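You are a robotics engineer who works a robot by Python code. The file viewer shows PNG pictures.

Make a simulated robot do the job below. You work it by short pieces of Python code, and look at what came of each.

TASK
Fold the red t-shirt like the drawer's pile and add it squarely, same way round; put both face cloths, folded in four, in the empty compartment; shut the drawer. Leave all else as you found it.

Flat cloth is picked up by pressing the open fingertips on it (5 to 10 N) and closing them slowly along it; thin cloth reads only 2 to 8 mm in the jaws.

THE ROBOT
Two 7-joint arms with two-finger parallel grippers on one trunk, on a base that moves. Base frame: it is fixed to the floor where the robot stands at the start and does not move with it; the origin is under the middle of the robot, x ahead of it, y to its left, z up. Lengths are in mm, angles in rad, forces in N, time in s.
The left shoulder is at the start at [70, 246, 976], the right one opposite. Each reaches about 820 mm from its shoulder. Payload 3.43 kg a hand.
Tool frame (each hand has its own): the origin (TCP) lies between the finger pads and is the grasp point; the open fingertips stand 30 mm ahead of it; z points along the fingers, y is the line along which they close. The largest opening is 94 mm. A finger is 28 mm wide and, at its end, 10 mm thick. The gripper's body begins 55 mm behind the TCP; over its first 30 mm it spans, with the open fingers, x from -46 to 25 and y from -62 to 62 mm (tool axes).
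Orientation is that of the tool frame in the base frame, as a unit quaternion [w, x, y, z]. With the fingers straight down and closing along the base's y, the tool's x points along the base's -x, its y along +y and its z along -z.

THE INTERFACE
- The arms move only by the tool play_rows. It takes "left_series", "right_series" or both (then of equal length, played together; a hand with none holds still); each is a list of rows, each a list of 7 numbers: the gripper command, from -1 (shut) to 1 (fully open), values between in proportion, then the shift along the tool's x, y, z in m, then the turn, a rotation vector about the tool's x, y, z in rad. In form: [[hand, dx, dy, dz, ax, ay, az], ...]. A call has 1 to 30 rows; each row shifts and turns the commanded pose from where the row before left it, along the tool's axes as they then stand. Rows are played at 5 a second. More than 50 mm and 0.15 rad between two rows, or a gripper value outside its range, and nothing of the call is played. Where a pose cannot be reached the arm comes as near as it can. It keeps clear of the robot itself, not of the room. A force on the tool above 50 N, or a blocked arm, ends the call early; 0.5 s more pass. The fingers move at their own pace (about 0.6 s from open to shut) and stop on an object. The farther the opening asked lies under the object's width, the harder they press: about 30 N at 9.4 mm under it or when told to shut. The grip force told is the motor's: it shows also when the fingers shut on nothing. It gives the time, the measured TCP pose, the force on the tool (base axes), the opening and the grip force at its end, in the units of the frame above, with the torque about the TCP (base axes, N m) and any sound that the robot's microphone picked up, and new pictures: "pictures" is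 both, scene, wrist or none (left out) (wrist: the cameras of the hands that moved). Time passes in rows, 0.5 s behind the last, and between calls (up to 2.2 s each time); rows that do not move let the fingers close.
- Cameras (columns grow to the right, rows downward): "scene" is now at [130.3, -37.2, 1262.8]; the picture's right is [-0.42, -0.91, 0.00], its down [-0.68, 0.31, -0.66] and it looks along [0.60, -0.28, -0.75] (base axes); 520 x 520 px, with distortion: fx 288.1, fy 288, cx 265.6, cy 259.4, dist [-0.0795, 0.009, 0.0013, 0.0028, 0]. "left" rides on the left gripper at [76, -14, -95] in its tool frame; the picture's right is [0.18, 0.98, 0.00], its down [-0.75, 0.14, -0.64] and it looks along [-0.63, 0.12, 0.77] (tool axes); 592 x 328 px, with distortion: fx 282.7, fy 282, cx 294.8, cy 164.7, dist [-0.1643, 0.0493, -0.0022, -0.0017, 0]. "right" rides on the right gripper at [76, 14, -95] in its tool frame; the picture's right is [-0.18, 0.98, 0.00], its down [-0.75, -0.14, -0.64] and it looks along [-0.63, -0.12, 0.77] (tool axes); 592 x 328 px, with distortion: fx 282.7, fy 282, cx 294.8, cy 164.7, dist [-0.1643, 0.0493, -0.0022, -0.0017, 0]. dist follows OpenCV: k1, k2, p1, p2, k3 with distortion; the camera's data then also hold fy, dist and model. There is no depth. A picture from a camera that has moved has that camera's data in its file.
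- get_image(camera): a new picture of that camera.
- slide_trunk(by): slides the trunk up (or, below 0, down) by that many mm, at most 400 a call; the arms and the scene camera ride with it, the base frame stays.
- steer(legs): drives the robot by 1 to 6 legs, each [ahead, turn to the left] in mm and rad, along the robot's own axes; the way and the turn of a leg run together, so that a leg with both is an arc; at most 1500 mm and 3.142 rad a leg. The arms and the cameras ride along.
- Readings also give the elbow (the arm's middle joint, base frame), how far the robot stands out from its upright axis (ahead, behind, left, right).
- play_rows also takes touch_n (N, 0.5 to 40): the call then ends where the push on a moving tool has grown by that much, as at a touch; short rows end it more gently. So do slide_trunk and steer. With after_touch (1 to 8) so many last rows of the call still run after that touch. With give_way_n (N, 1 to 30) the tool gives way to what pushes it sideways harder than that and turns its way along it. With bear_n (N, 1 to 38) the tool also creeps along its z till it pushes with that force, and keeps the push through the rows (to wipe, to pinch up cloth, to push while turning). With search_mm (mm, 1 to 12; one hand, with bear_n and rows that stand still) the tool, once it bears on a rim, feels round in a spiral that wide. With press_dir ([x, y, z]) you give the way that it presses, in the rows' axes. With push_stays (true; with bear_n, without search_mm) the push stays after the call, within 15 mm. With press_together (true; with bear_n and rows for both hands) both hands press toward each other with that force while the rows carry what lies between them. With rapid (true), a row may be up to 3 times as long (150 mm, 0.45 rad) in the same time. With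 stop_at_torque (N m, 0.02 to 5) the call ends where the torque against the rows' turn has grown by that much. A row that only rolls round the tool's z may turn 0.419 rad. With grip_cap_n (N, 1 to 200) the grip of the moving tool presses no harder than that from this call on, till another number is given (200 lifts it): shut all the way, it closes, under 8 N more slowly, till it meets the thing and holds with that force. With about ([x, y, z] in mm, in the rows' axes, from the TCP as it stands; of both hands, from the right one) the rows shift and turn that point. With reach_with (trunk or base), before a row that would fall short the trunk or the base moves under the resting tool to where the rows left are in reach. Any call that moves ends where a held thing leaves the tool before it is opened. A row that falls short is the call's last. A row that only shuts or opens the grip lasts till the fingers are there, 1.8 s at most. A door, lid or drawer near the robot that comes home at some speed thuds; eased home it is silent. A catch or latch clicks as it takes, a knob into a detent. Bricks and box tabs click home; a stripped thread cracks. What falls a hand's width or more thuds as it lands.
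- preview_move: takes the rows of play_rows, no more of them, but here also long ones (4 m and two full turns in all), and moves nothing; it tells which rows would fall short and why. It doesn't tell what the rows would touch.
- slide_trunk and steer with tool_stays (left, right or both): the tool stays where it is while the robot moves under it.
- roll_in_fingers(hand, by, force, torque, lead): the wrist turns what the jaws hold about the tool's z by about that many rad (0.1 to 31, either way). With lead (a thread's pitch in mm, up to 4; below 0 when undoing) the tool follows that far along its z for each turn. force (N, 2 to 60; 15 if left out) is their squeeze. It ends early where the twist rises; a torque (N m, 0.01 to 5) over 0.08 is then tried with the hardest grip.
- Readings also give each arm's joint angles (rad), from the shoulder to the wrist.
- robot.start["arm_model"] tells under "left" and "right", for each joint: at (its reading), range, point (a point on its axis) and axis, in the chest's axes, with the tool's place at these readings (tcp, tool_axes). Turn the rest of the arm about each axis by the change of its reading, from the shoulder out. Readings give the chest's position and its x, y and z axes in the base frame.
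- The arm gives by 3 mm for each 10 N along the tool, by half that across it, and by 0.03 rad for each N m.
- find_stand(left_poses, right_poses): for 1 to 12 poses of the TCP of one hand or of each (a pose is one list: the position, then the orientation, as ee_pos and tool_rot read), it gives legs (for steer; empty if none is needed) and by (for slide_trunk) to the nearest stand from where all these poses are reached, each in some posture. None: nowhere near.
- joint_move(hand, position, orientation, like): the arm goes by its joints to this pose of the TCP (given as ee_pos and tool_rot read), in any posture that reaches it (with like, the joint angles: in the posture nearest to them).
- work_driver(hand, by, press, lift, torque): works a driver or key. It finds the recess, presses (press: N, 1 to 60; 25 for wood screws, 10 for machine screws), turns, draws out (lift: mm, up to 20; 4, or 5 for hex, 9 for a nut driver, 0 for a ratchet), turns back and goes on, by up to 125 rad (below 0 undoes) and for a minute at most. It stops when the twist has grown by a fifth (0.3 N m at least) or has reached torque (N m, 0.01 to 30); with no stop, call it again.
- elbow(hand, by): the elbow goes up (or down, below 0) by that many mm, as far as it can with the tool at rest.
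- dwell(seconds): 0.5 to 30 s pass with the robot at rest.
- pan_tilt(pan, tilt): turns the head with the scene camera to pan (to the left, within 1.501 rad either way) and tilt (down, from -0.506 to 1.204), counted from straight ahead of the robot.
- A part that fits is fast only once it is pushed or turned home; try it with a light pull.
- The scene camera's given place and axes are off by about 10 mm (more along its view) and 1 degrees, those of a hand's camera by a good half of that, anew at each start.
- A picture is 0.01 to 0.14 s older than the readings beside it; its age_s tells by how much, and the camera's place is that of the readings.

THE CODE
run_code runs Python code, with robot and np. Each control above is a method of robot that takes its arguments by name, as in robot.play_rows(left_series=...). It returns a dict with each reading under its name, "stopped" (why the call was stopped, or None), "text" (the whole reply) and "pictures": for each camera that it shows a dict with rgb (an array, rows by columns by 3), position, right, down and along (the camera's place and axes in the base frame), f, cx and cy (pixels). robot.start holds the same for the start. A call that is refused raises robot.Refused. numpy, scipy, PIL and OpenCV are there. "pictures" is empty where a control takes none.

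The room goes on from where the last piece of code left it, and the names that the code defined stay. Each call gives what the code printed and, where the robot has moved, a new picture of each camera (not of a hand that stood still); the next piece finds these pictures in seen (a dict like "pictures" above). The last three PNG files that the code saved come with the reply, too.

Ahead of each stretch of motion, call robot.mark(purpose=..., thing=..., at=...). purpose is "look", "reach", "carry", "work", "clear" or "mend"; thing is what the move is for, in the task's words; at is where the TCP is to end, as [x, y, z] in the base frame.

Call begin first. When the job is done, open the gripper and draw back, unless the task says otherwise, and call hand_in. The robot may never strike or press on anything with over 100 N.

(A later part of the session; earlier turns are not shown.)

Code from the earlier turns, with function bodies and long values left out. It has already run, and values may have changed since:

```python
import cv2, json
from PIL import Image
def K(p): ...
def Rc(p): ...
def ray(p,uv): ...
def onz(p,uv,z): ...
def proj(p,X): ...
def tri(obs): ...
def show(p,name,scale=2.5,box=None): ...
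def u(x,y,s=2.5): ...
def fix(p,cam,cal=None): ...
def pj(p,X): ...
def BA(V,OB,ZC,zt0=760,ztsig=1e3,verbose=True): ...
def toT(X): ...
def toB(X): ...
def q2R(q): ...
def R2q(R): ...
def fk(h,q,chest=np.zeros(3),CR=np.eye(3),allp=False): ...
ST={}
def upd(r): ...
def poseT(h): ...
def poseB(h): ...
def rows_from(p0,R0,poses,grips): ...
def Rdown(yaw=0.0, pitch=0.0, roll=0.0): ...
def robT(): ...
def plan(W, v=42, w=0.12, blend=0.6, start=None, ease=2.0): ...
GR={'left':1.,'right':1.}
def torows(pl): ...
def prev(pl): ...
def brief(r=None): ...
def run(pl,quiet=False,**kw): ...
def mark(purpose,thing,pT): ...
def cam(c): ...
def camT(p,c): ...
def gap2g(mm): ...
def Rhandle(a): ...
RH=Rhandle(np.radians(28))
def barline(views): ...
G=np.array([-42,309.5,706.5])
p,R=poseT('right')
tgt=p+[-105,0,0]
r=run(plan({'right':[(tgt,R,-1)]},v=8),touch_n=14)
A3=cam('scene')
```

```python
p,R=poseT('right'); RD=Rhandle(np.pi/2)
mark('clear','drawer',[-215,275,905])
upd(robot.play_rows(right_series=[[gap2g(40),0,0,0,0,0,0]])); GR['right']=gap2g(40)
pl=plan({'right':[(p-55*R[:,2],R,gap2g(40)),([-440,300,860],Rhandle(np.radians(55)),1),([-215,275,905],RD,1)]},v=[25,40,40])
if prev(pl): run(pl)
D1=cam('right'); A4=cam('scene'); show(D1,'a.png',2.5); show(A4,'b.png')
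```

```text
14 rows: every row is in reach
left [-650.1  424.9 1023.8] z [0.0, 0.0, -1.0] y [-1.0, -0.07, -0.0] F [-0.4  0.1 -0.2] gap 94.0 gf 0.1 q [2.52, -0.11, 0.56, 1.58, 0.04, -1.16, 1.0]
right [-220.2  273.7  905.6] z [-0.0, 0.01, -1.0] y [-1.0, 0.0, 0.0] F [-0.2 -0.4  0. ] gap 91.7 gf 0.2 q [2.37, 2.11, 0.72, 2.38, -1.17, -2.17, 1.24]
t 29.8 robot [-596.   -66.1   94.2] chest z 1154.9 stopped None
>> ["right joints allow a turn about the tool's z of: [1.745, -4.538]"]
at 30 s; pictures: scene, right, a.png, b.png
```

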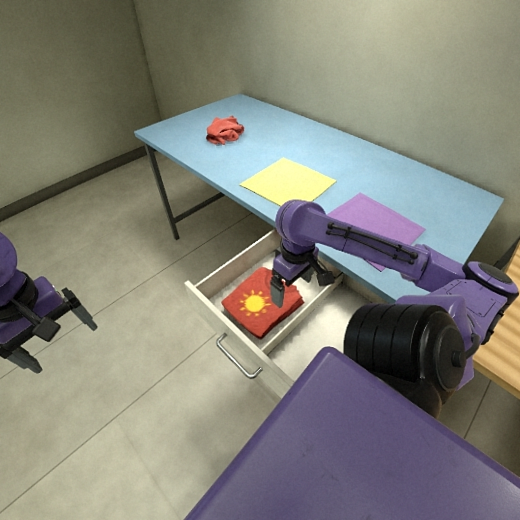

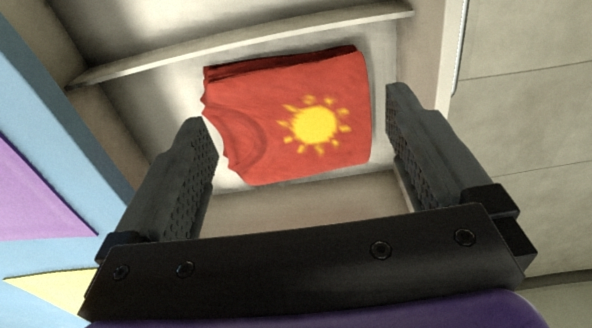

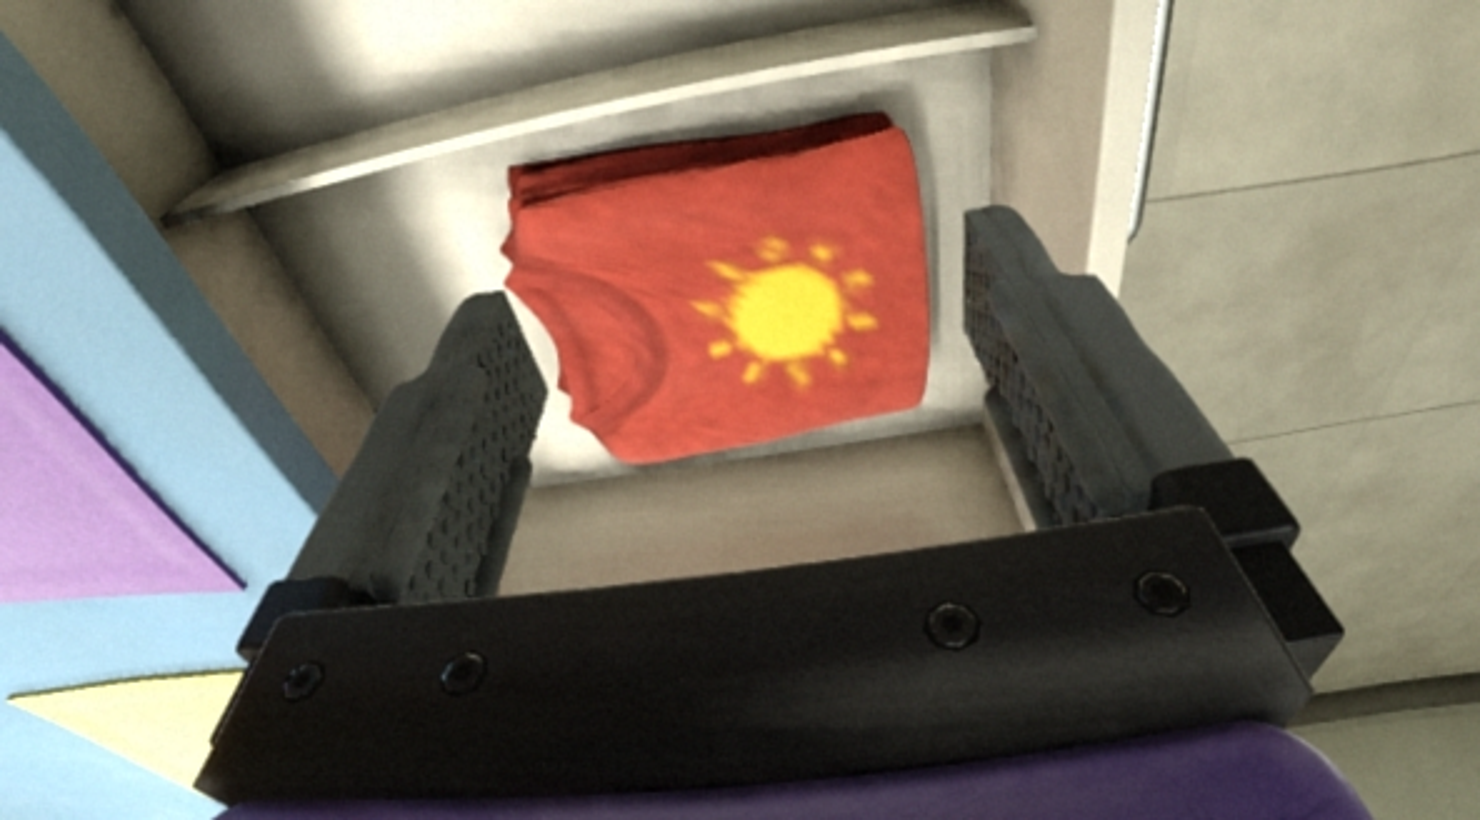

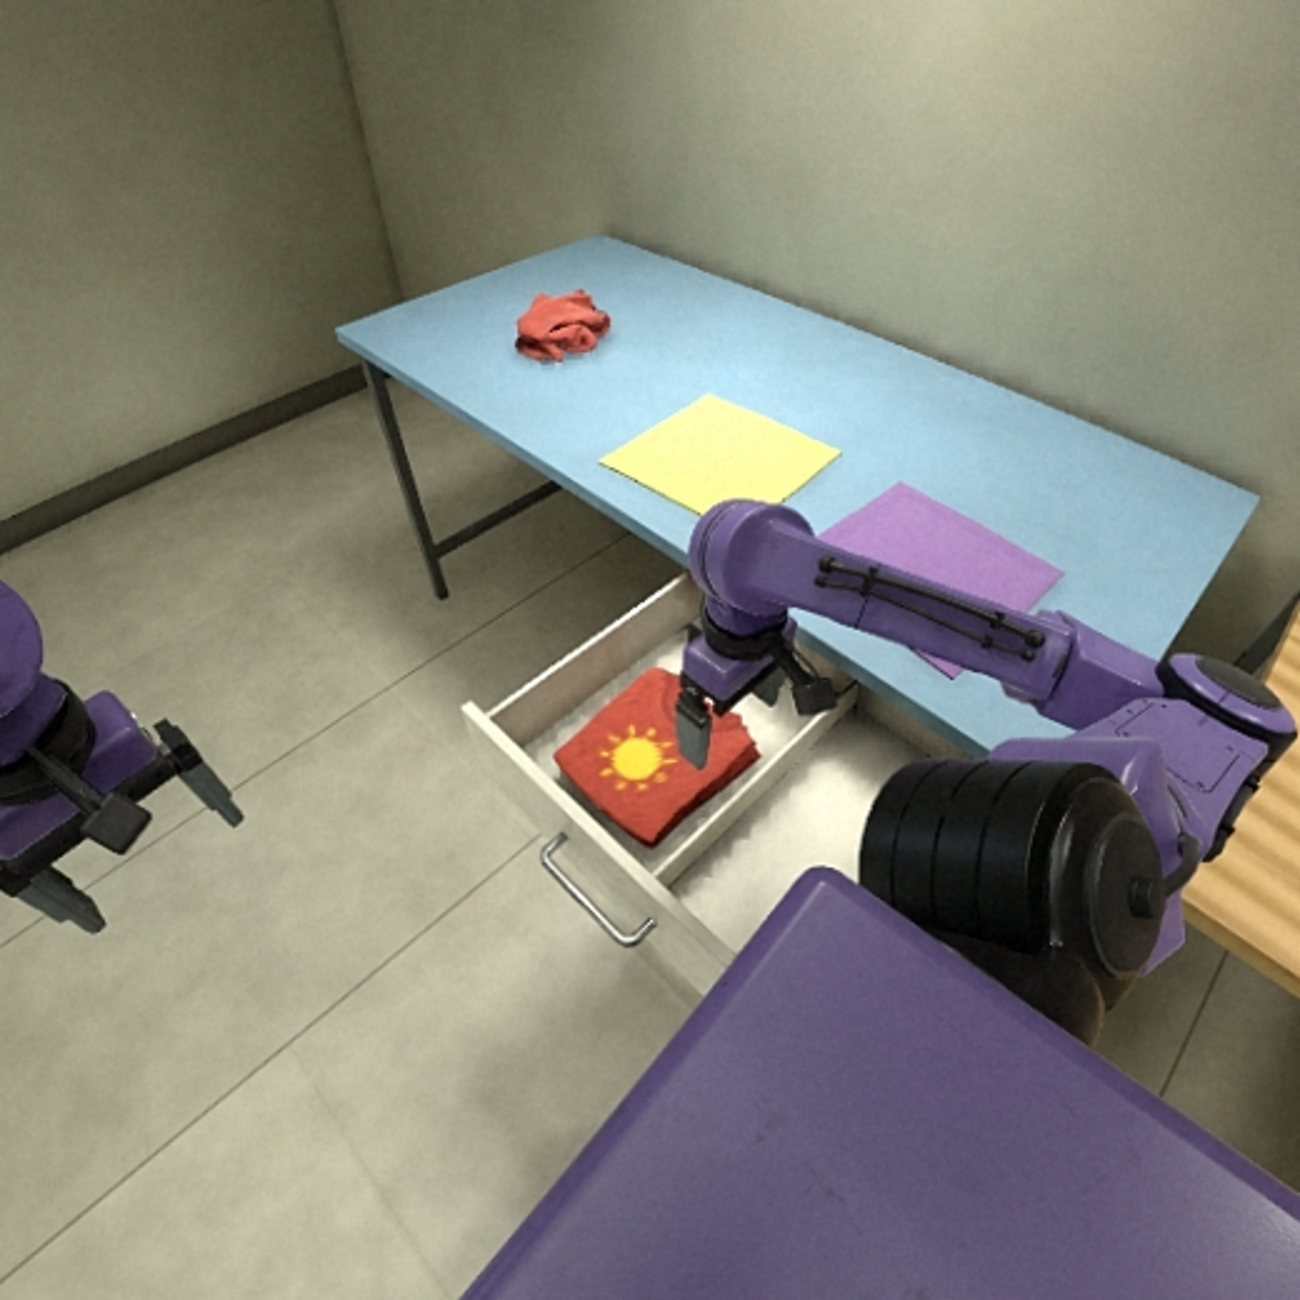

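```python
brief(); print('elbow',toT(ST['right_elbow']))
D1=cam('right'); A4=cam('scene'); brief()
def T2(a,b): 
    X,e=tri([(D1,u(*a)),(A4,u(*b))]); return X,e
print('sun',T2((785,311),(637,759)))
print('near right top',T2((903,130),(653,840)))
print('near left',T2((921,403),(553,755)))
print('far left',T2((628,462),(655,667)))
print('far right low',T2((511,167),(761,756)))
print('divider front top',T2((1033,33),(655,875)))
print('divider back top',T2((165,220),(855,687)))
print('floor corner FL',T2((985,424),(525,748)))
def ortho(p,z,x0,x1,y0,y1,s=2.,grid=50):
    xs=np.arange(x1,x0,-1/s); ys=np.arange(y1,y0,-1/s); X,Y=np.meshgrid(xs,ys,indexing='ij')
    Pn=np.stack([X,Y,np.full_like(X,z)],-1).reshape(-1,3); C=(Pn-p['position'])@Rc(p)
    x,y=C[:,0]/C[:,2],C[:,1]/C[:,2]; k1,k2,p1,p2,_=p['dist']; r2=x*x+y*y; f=1+k1*r2+k2*r2*r2
    U=p['f']*(x*f+2*p1*x*y+p2*(r2+2*x*x))+p['cx']; Vv=p['fy']*(y*f+p1*(r2+2*y*y)+2*p2*x*y)+p['cy']; U[C[:,2]<=0]=-10
    im=cv2.remap(p['rgb'],U.reshape(X.shape).astype('f4'),Vv.reshape(X.shape).astype('f4'),cv2.INTER_CUBIC)
    if grid:
        ov=im.copy()
        for gx in range(int(np.ceil(x0/grid)*grid),int(x1)+1,grid):
            r_=int((x1-gx)*s); cv2.line(ov,(0,r_),(im.shape[1],r_),(255,255,255),1); 
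        for gy in range(int(np.ceil(y0/grid)*grid),int(y1)+1,grid):
            c_=int((y1-gy)*s); cv2.line(ov,(c_,0),(c_,im.shape[0]),(255,255,255),1)
        im=cv2.addWeighted(im,.75,ov,.25,0)
        for gx in range(int(np.ceil(x0/grid)*grid),int(x1)+1,grid): cv2.putText(im,str(gx),(2,int((x1-gx)*s)-2),0,.45,(0,0,0),1,cv2.LINE_AA)
        for gy in range(int(np.ceil(y0/grid)*grid),int(y1)+1,grid): cv2.putText(im,str(gy),(int((y1-gy)*s)+2,14),0,.45,(0,0,0),1,cv2.LINE_AA)
    return im
def save(im,n): Image.fromarray(im).save(n)
def avg(c,n=6):
    ps=[cam(c) for _ in range(n)]; p=ps[-1]; p['rgb']=np.mean([q['rgb'].astype(float) for q in ps],0).round().astype('u1'); return p
save(ortho(D1,665,-400,30,200,600,2.5),'a.png'); show(D1,'b.png',6,(185,30,390,200))
```

```text
left [-650.1  424.9 1023.8] z [0.0, 0.0, -1.0] y [-1.0, -0.07, -0.0] F [-0.4  0.1 -0.2] gap 94.0 gf 0.1 q [2.52, -0.11, 0.56, 1.58, 0.04, -1.16, 1.0]
right [-220.2  273.7  905.6] z [-0.0, 0.01, -1.0] y [-1.0, 0.0, 0.0] F [-0.2 -0.4  0. ] gap 91.7 gf 0.2 q [2.37, 2.11, 0.72, 2.38, -1.17, -2.17, 1.24]
t 29.8 robot [-596.   -66.1   94.2] chest z 1154.9 stopped None
elbow [ -91.9  -34.2 1045. ]
left [-650.1  424.9 1023.8] z [0.0, 0.0, -1.0] y [-1.0, -0.07, -0.0] F [-0.4  0.1 -0.2] gap 94.0 gf 0.1 q [2.52, -0.11, 0.56, 1.58, 0.04, -1.16, 1.0]
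right [-220.2  273.7  905.6] z [-0.0, 0.01, -1.0] y [-1.0, 0.0, 0.0] F [-0.2 -0.4  0. ] gap 91.7 gf 0.2 q [2.37, 2.11, 0.72, 2.38, -1.17, -2.17, 1.24]
t 29.8 robot [-596.   -66.1   94.2] chest z 1154.9 stopped None
sun (array([-223.7,  405.5,  676.5]), [array([-0. ,  0.3]), array([0. , 0.1])])
near right top (array([-290.7,  310.8,  689.1]), [array([-0.2, -1.6]), array([-0.4, -0.5])])
near left (array([-295. ,  484. ,  678.5]), [array([0., 0.]), array([-0.,  0.])])
far left (array([-111.5,  487.1,  689.7]), [array([-0.6,  0.8]), array([-0.1,  0.4])])
far right low (array([-104.7,  301.8,  665.7]), [array([0.1, 0.3]), array([0.1, 0.1])])
divider front top (array([-332.3,  265.5,  734. ]), [array([-0.3, -2.3]), array([-0.6, -0.5])])
divider back top (array([ -3.4, 253.8, 764.7]), [array([-0.1, -3.5]), array([-0.5, -1. ])])
floor corner FL (array([-325.4,  493.5,  704.6]), [array([-1.3,  4.7]), array([0.5, 2.3])])
at 30 s; pictures: a.png, b.png
```

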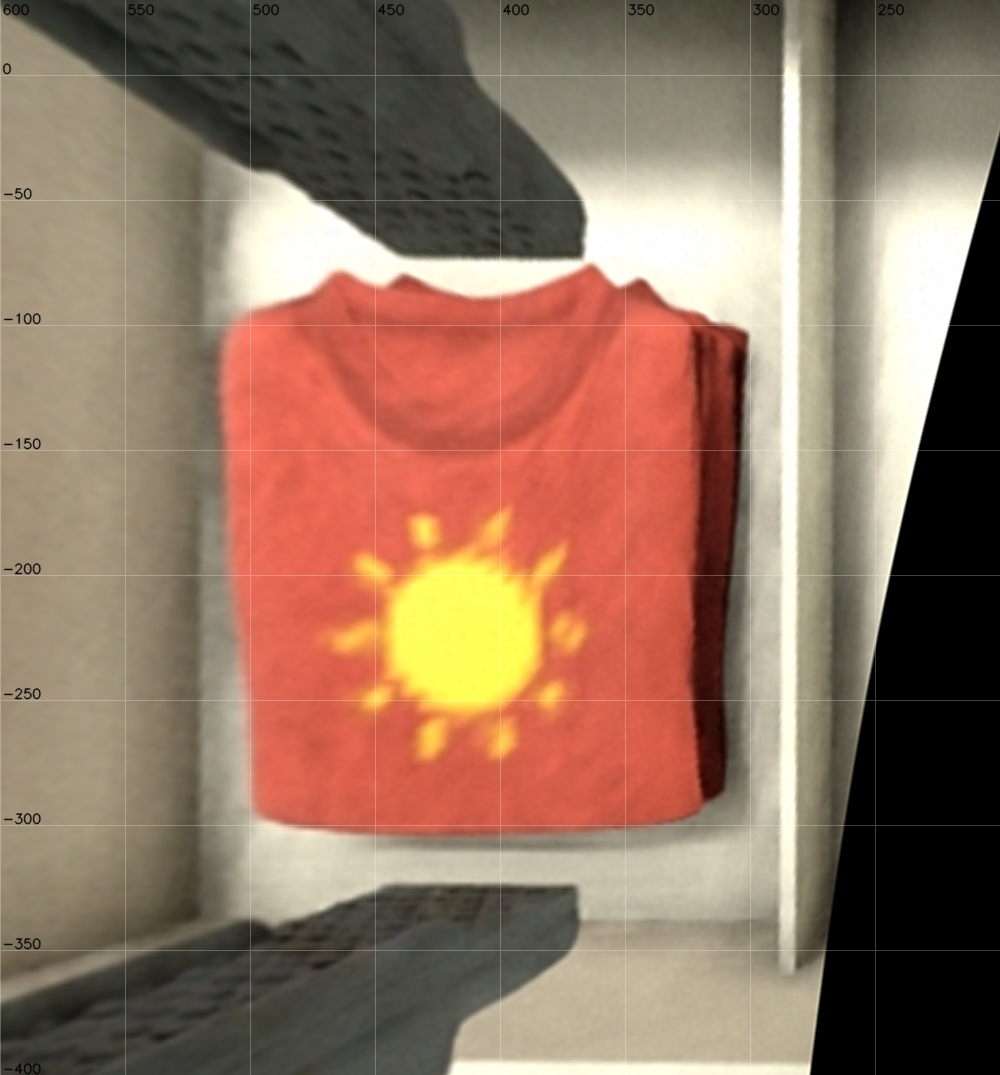

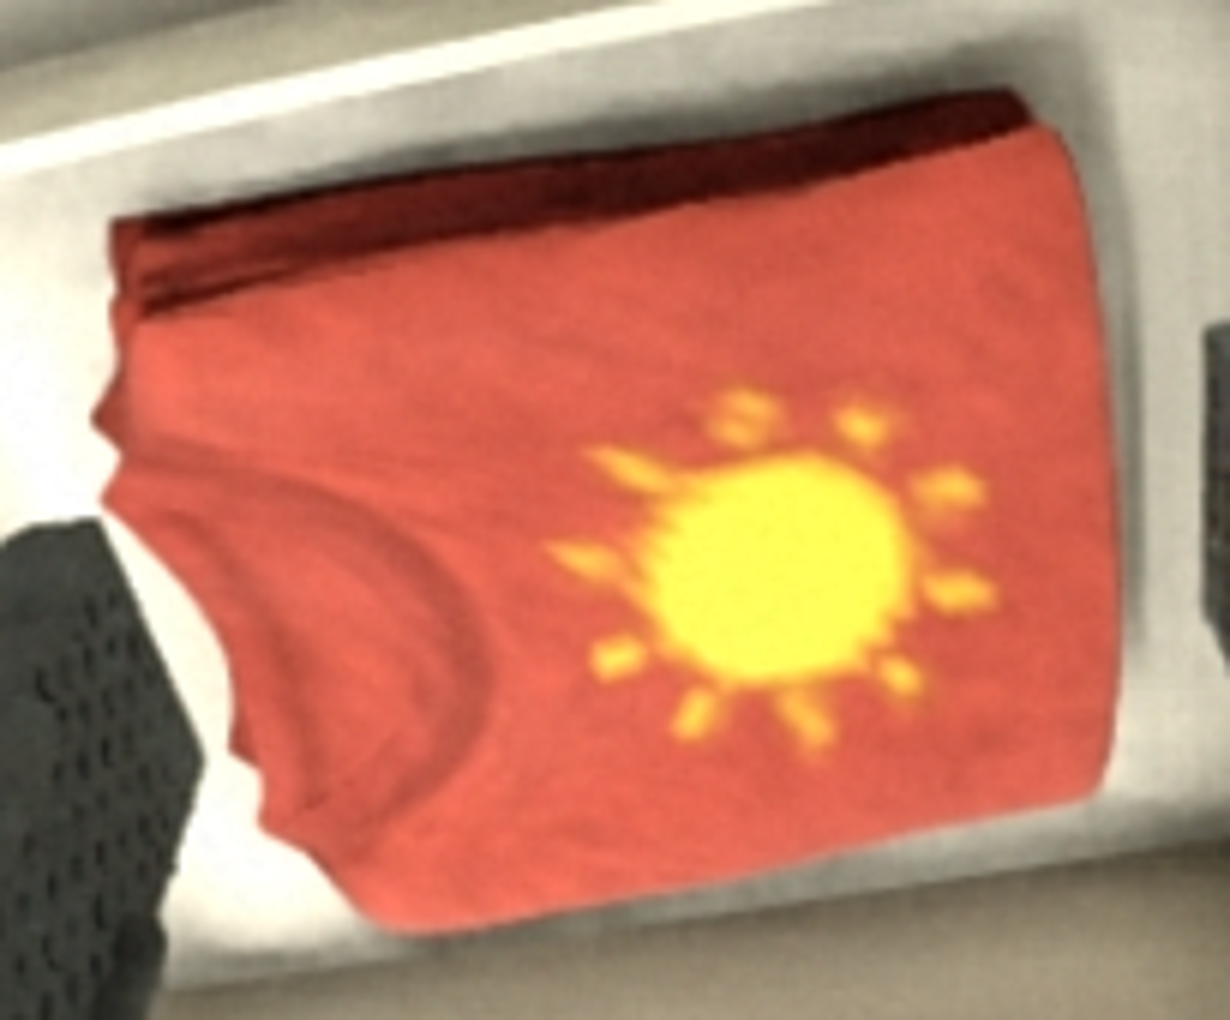

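```python
print('wall',onz(A4,[u(0,555),u(200,465),u(360,392)],0))
mark('reach','red t-shirt',[280,1160,1100])
r=upd(robot.slide_trunk(by=90))
r=upd(robot.steer(legs=[[830,0],[370*np.radians(94.2),-np.radians(94.2)]])); brief(r)
B0=camT(r['pictures']['scene'],'scene')
```

```text
wall [[-906.5 2781.3    0. ]
 [-212.3 2753.2    0. ]
 [ 457.8 2767.6    0. ]]
left [ 188.7 1177.6 1113.7] z [0.0, 0.0, -1.0] y [-0.0, 1.0, 0.0] F [-0.1  0.3 -0.4] gap 94.0 gf 0.2 q [2.52, -0.12, 0.56, 1.58, 0.04, -1.16, 0.99]
right [  8.4 758.7 995.2] z [0.01, 0.0, -1.0] y [0.07, 1.0, 0.0] F [-0.1 -0.7  0.5] gap 91.7 gf 0.1 q [2.37, 2.11, 0.71, 2.38, -1.17, -2.17, 1.24]
t 40.7 robot [-303.8 1151.    -0. ] chest z 1245.1 stopped None
>> ['cut short: leg 2']
at 41 s; pictures: scene, right, left
```

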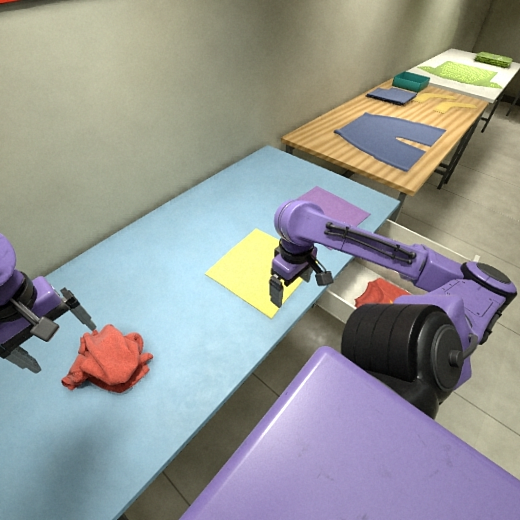

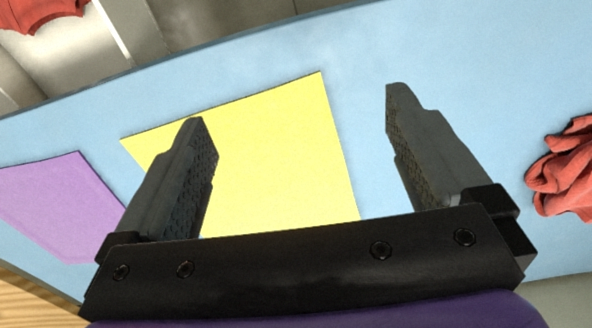

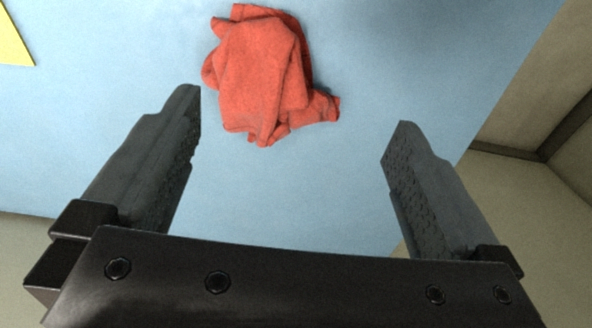

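```python
print(r['text'])
B0=avg('scene'); BL0=avg('left'); BR0=avg('right')
show(B0,'a.png',9,(45,300,175,410)); show(BL0,'b.png',7,(185,0,355,160)); show(BR0,'c.png',8,(500,100,592,235))
```

```text
t: 40.7
left_ee_pos: [1437.9, 302.8, 1113.7]
left_tool_rot: [0.001, 0.388, 0.922, 0.0]
left_contact_force: [0.1, 0.3, -0.4]
left_wrist_torque: [-0.04, 0.03, 0.0]
left_finger_gap: 94.0
left_grip_force: 0.2
left_joint angles: [2.522, -0.115, 0.555, 1.578, 0.04, -1.161, 0.993]
left_elbow: [1401.0, 596.0, 1463.0]
right_ee_pos: [1011.7, 140.3, 995.2]
right_tool_rot: [0.003, 0.422, 0.907, 0.0]
right_contact_force: [-0.6, -0.4, 0.5]
right_wrist_torque: [0.07, -0.08, -0.02]
right_finger_gap: 91.7
right_grip_force: 0.1
right_joint angles: [2.374, 2.107, 0.71, 2.377, -1.166, -2.175, 1.243]
right_elbow: [715.0, 292.0, 1135.0]
trunk travel left (down, up): [-825.0, 15.0]
robot x, y, heading: [1075.7, 637.6, -0.801]
stands out: [550.0, 270.0, 310.0, 580.0]
chest position: [1079.7, 641.5, 1245.1]
chest axes: [[0.6992, -0.715, 0.0002], [0.715, 0.6992, 0.0001], [-0.0002, 0.0001, 1.0]]
head pan, tilt: [-0.848, 0.85]
cut short: leg 2
at 41 s; pictures: a.png, b.png, c.png
```

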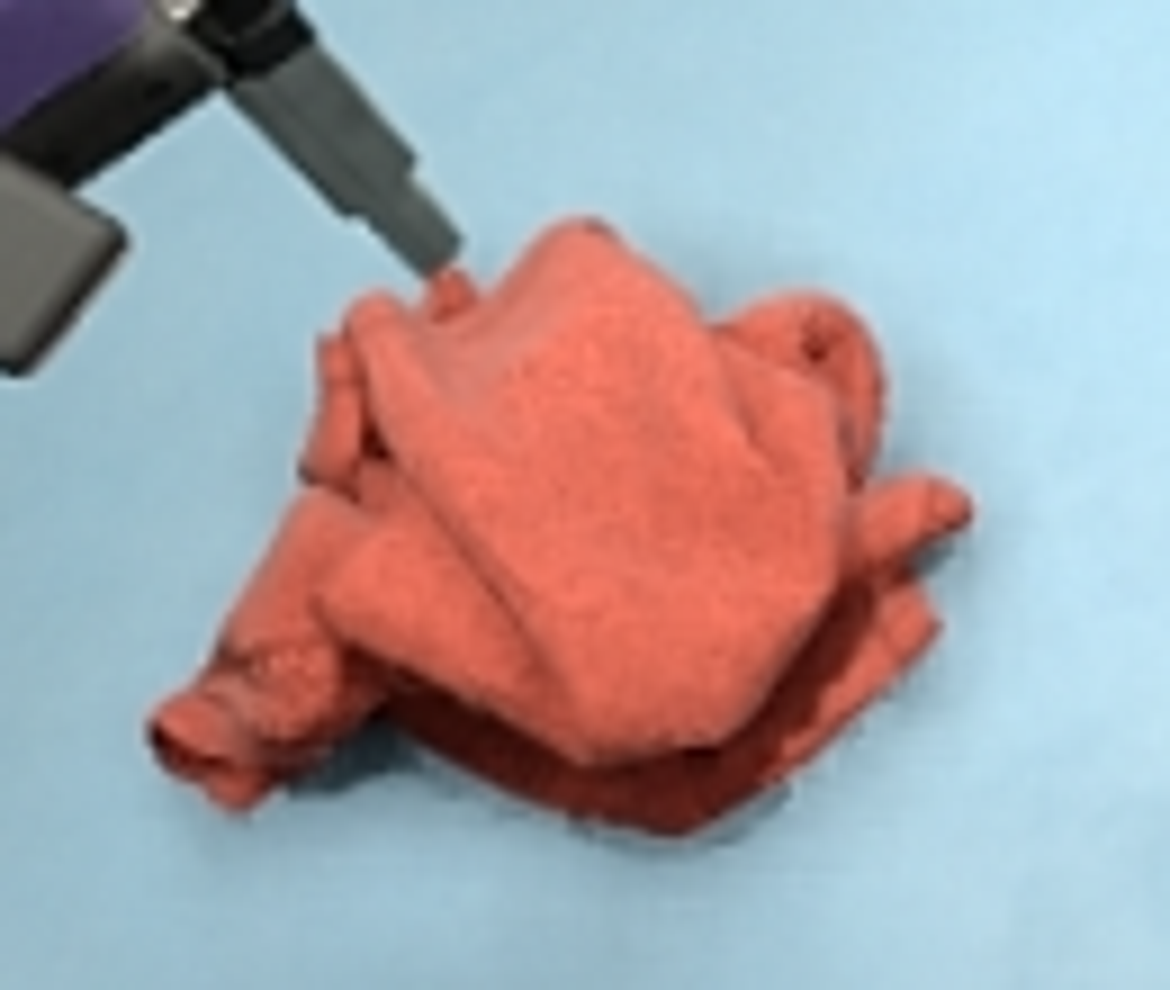

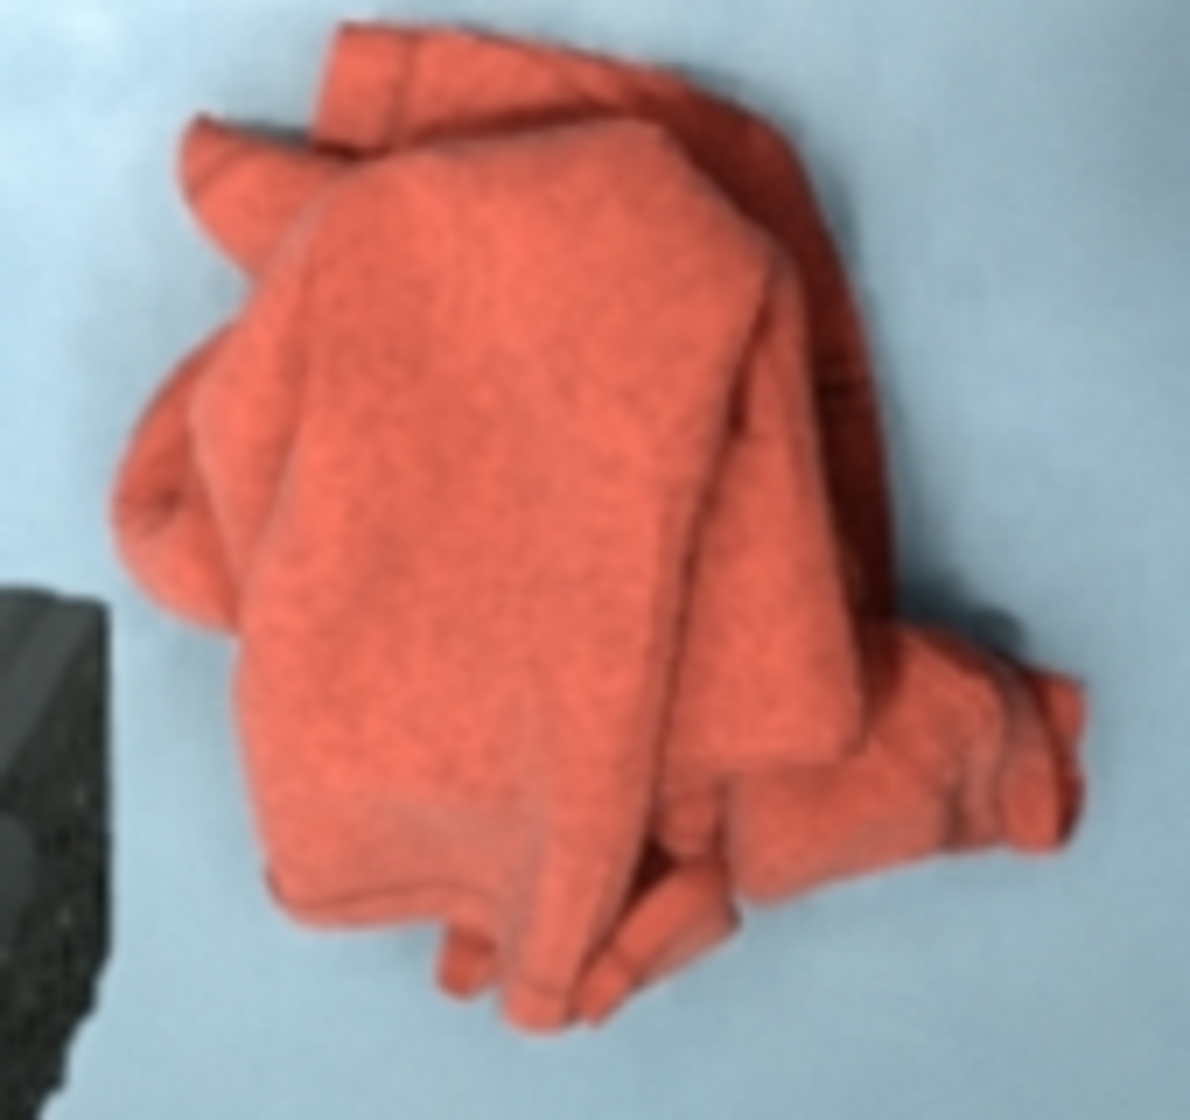

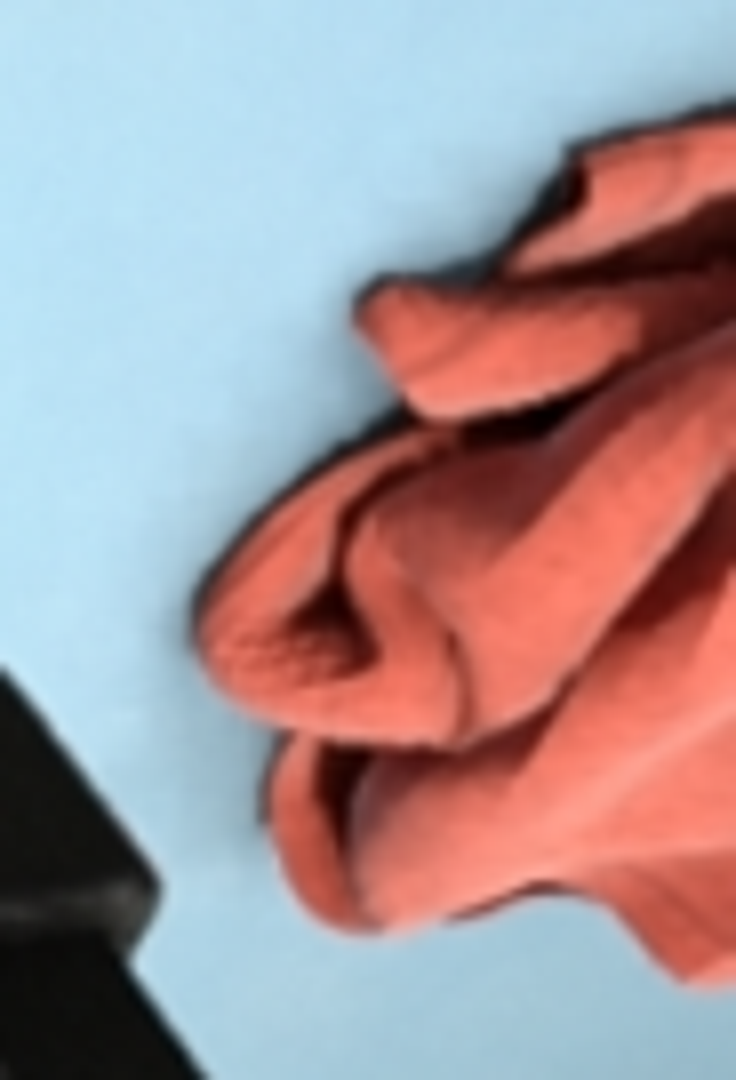

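```python
def c(x,y,s,o): return u(x,y,s)+np.array(o)
sb=lambda x,y:(B0,c(x,y,9,(45,300))); lb=lambda x,y:(BL0,c(x,y,7,(185,0))); rb=lambda x,y:(BR0,c(x,y,8,(500,100)))
for n,o in dict(s2=[sb(942,625),lb(340,25),rb(572,150)],ear=[sb(972,510),lb(200,118),rb(358,312)],s1far=[sb(150,735),lb(1062,848)],s1near=[sb(245,805),lb(1083,688)],hem1=[sb(595,222),lb(272,880)],hem2=[sb(365,295),lb(545,1032)],hem3=[sb(322,338),lb(598,1022)],hem4=[sb(450,272),lb(455,997)],apex=[sb(715,750),lb(645,122)]).items(): print(n,tri(o))
mark('reach','red t-shirt',[309,1177,1113])
r=upd(robot.steer(legs=[[125,0]])); brief(r)
r=upd(robot.pan_tilt(pan=0.0,tilt=0.95))
B1=avg('scene'); BL1=avg('left'); BR1=avg('right'); show(B1,'a.png',2)
```

```text
s2 (array([ 194.8, 1098.5,  802.2]), [array([0.2, 0.4]), array([-0.4,  0.4]), array([0. , 0.4])])
ear (array([ 218.6, 1071.6,  801.1]), [array([0. , 0.1]), array([-1.6,  2.2]), array([ 1.2, -2.1])])
s1far (array([ 342.4, 1278. ,  801.6]), [array([-0.1,  0. ]), array([-0.2, -0.1])])
s1near (array([ 296.2, 1266.6,  811.6]), [array([-0.8,  0.3]), array([-1.1, -0.6])])
hem1 (array([ 369.9, 1099.4,  826.9]), [array([0. , 0.4]), array([-0.5,  0.5])])
hem2 (array([ 402.5, 1163.8,  825.8]), [array([-0.2,  0.9]), array([-1.2,  0.8])])
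hem3 (array([ 367. , 1174.9,  865. ]), [array([-0.1,  0.4]), array([-0.6,  0.3])])
hem4 (array([ 420.3, 1141.7,  790.9]), [array([0. , 0.1]), array([-0.1,  0.1])])
apex (array([ 193.6, 1158.9,  839.6]), [array([ 0.4, -0.6]), array([ 1.2, -0.1])])
left [ 312.2 1177.4 1113.9] z [0.0, 0.0, -1.0] y [-0.0, 1.0, 0.0] F [-0.5  0.2  0.1] gap 94.0 gf 0.0 q [2.52, -0.12, 0.56, 1.58, 0.04, -1.16, 0.99]
right [132.5 758.2 995.3] z [0.01, 0.0, -1.0] y [0.07, 1.0, 0.0] F [ 0.1 -0.2 -0.1] gap 91.7 gf 0.0 q [2.37, 2.11, 0.71, 2.38, -1.17, -2.17, 1.24]
t 42.7 robot [-179.8 1155.7    0.2] chest z 1245.1 stopped None
at 44 s; pictures: scene, right, left, a.png
```

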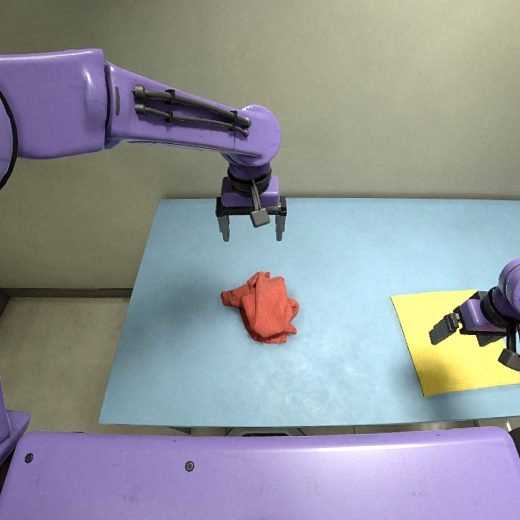

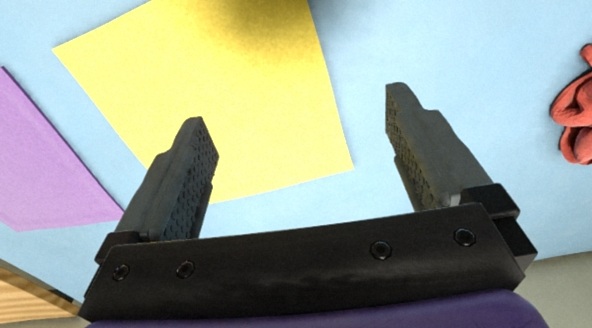

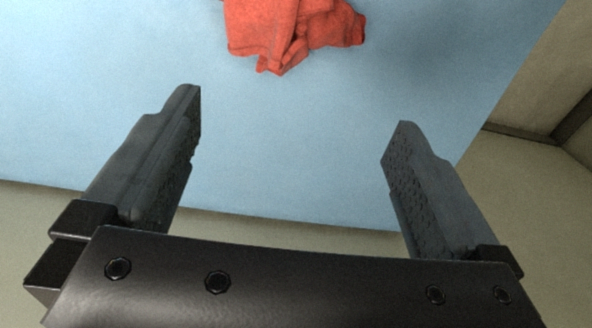

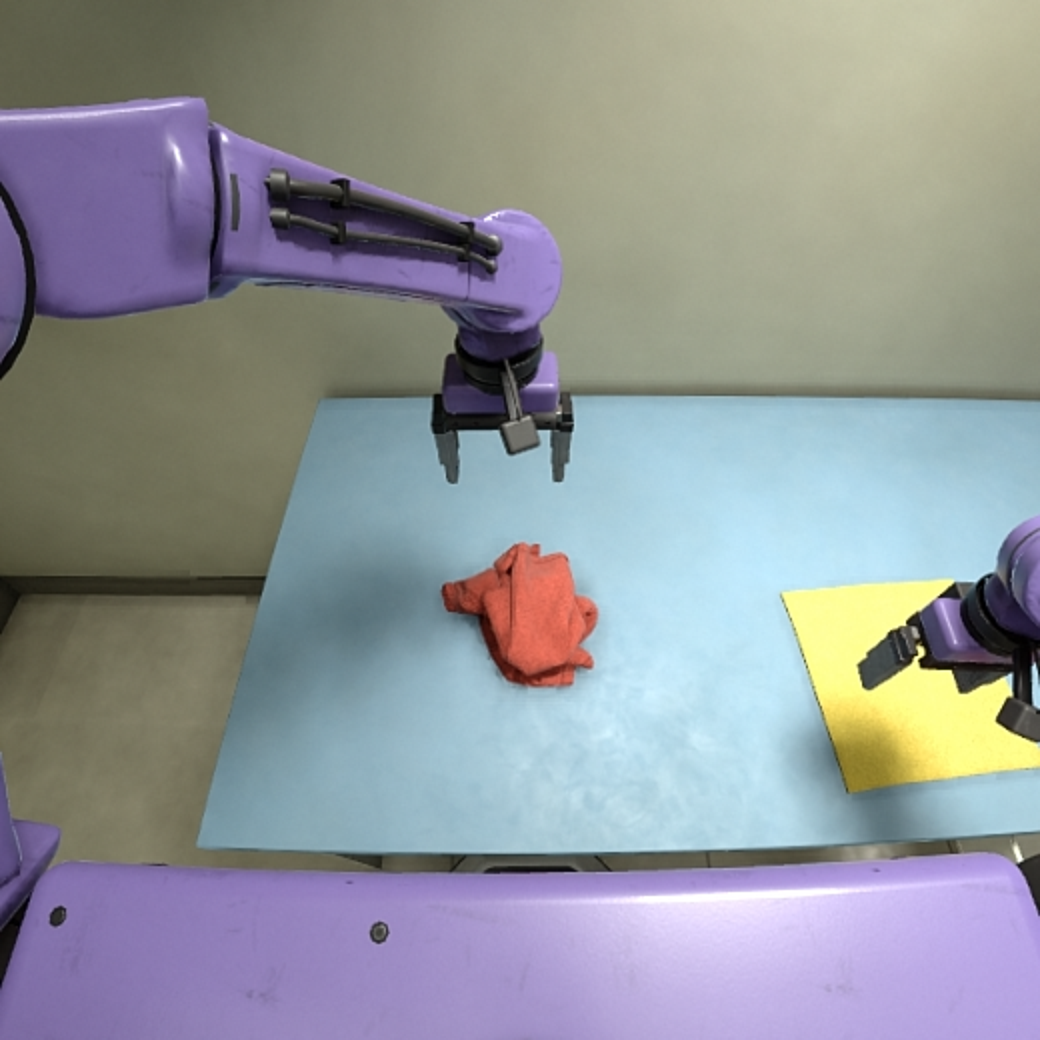

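```python
print(onz(B1,[u(197,847,2),u(321,398,2)],797.2),onz(B1,[u(781,592,2),u(849,793,2)],800))
print(onz(BR1,[(354,170),(52,48)],800), onz(BR0,[(321,70),(119,139)],800))
save(ortho(B1,810,150,450,1000,1350,3.5),'a.png')
show(BL1,'b.png',7,(210,0,380,90)); show(BR1,'c.png',7,(530,30,592,180))
```

```text
[[  -2.  1541.5  797.2]
 [ 739.7 1541.8  797.2]] [[326.1 791.8 800. ]
 [ 54.  774.8 800. ]]
[[330.5 792.1 800. ]
 [ 69.  504.4 800. ]] [[ 53.3 777.1 800. ]
 [ 69.7 504.1 800. ]]
at 44 s; pictures: a.png, b.png, c.png
```

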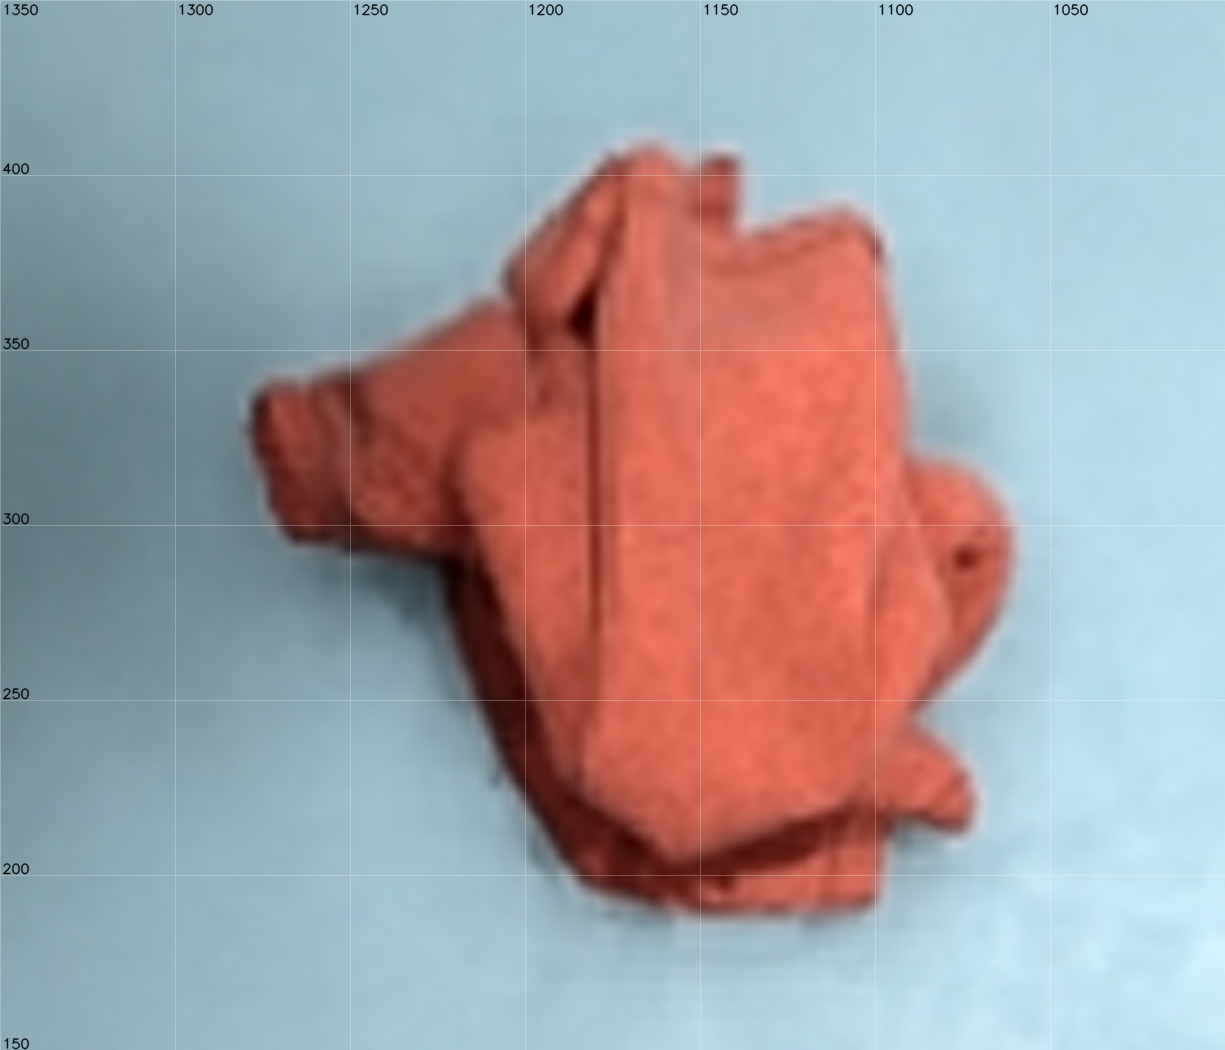

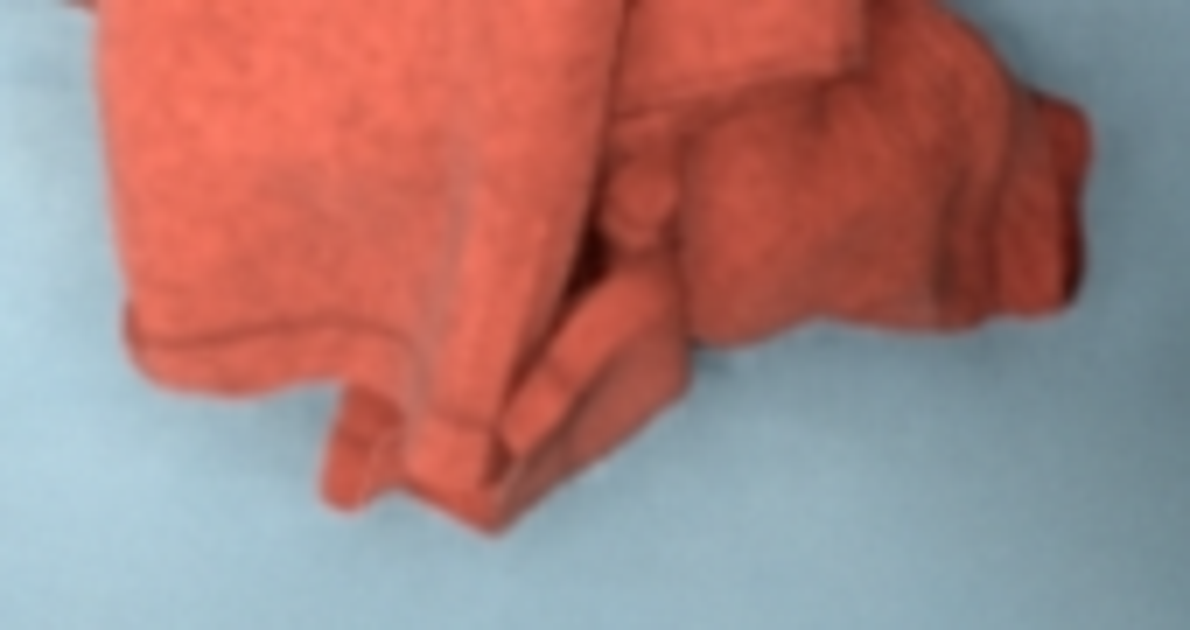

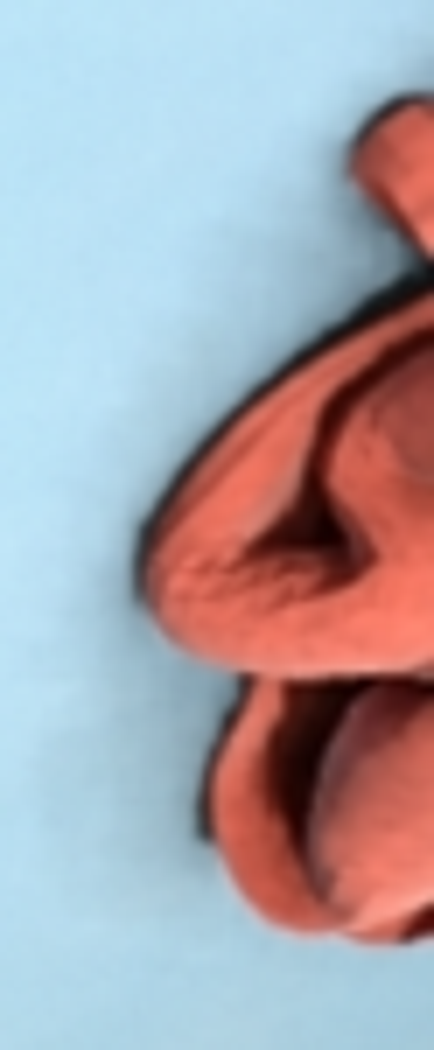

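```python
RLx=Rdown(-np.pi/2); RRx=Rdown(np.pi/2)
pl=plan({'left':[([318,1290,895],RLx,gap2g(70))],'right':[([215,1072,895],RRx,gap2g(60))]})
mark('reach','red t-shirt',[318,1290,895])
if prev(pl): run(pl)
CL=avg('left'); CR=avg('right'); show(CL,'a.png',4,(130,0,460,250)); show(CR,'b.png',4,(130,0,460,250))
```

```text
16 rows: every row is in reach
left [ 318.  1290.4  895.4] z [0.0, -0.0, -1.0] y [1.0, -0.0, 0.0] F [-0.1 -0.2  0.7] gap 71.8 gf 0.1 q [1.97, 0.23, 0.54, 1.64, -0.82, -0.8, -0.44]
right [ 215.  1072.5  895.1] z [-0.0, -0.0, -1.0] y [-1.0, -0.0, 0.0] F [-0.6 -0.6  0.1] gap 60.5 gf 0.0 q [1.83, 0.4, 0.82, 1.97, -1.3, -1.04, 0.19]
t 48.1 robot [-179.8 1155.7    0.2] chest z 1245.2 stopped None
>> ["left joints allow a turn about the tool's z of: [2.793, -3.491]", "right joints allow a turn about the tool's z of: [3.84, -3.142]"]
at 48 s; pictures: scene, right, left, a.png, b.png
```

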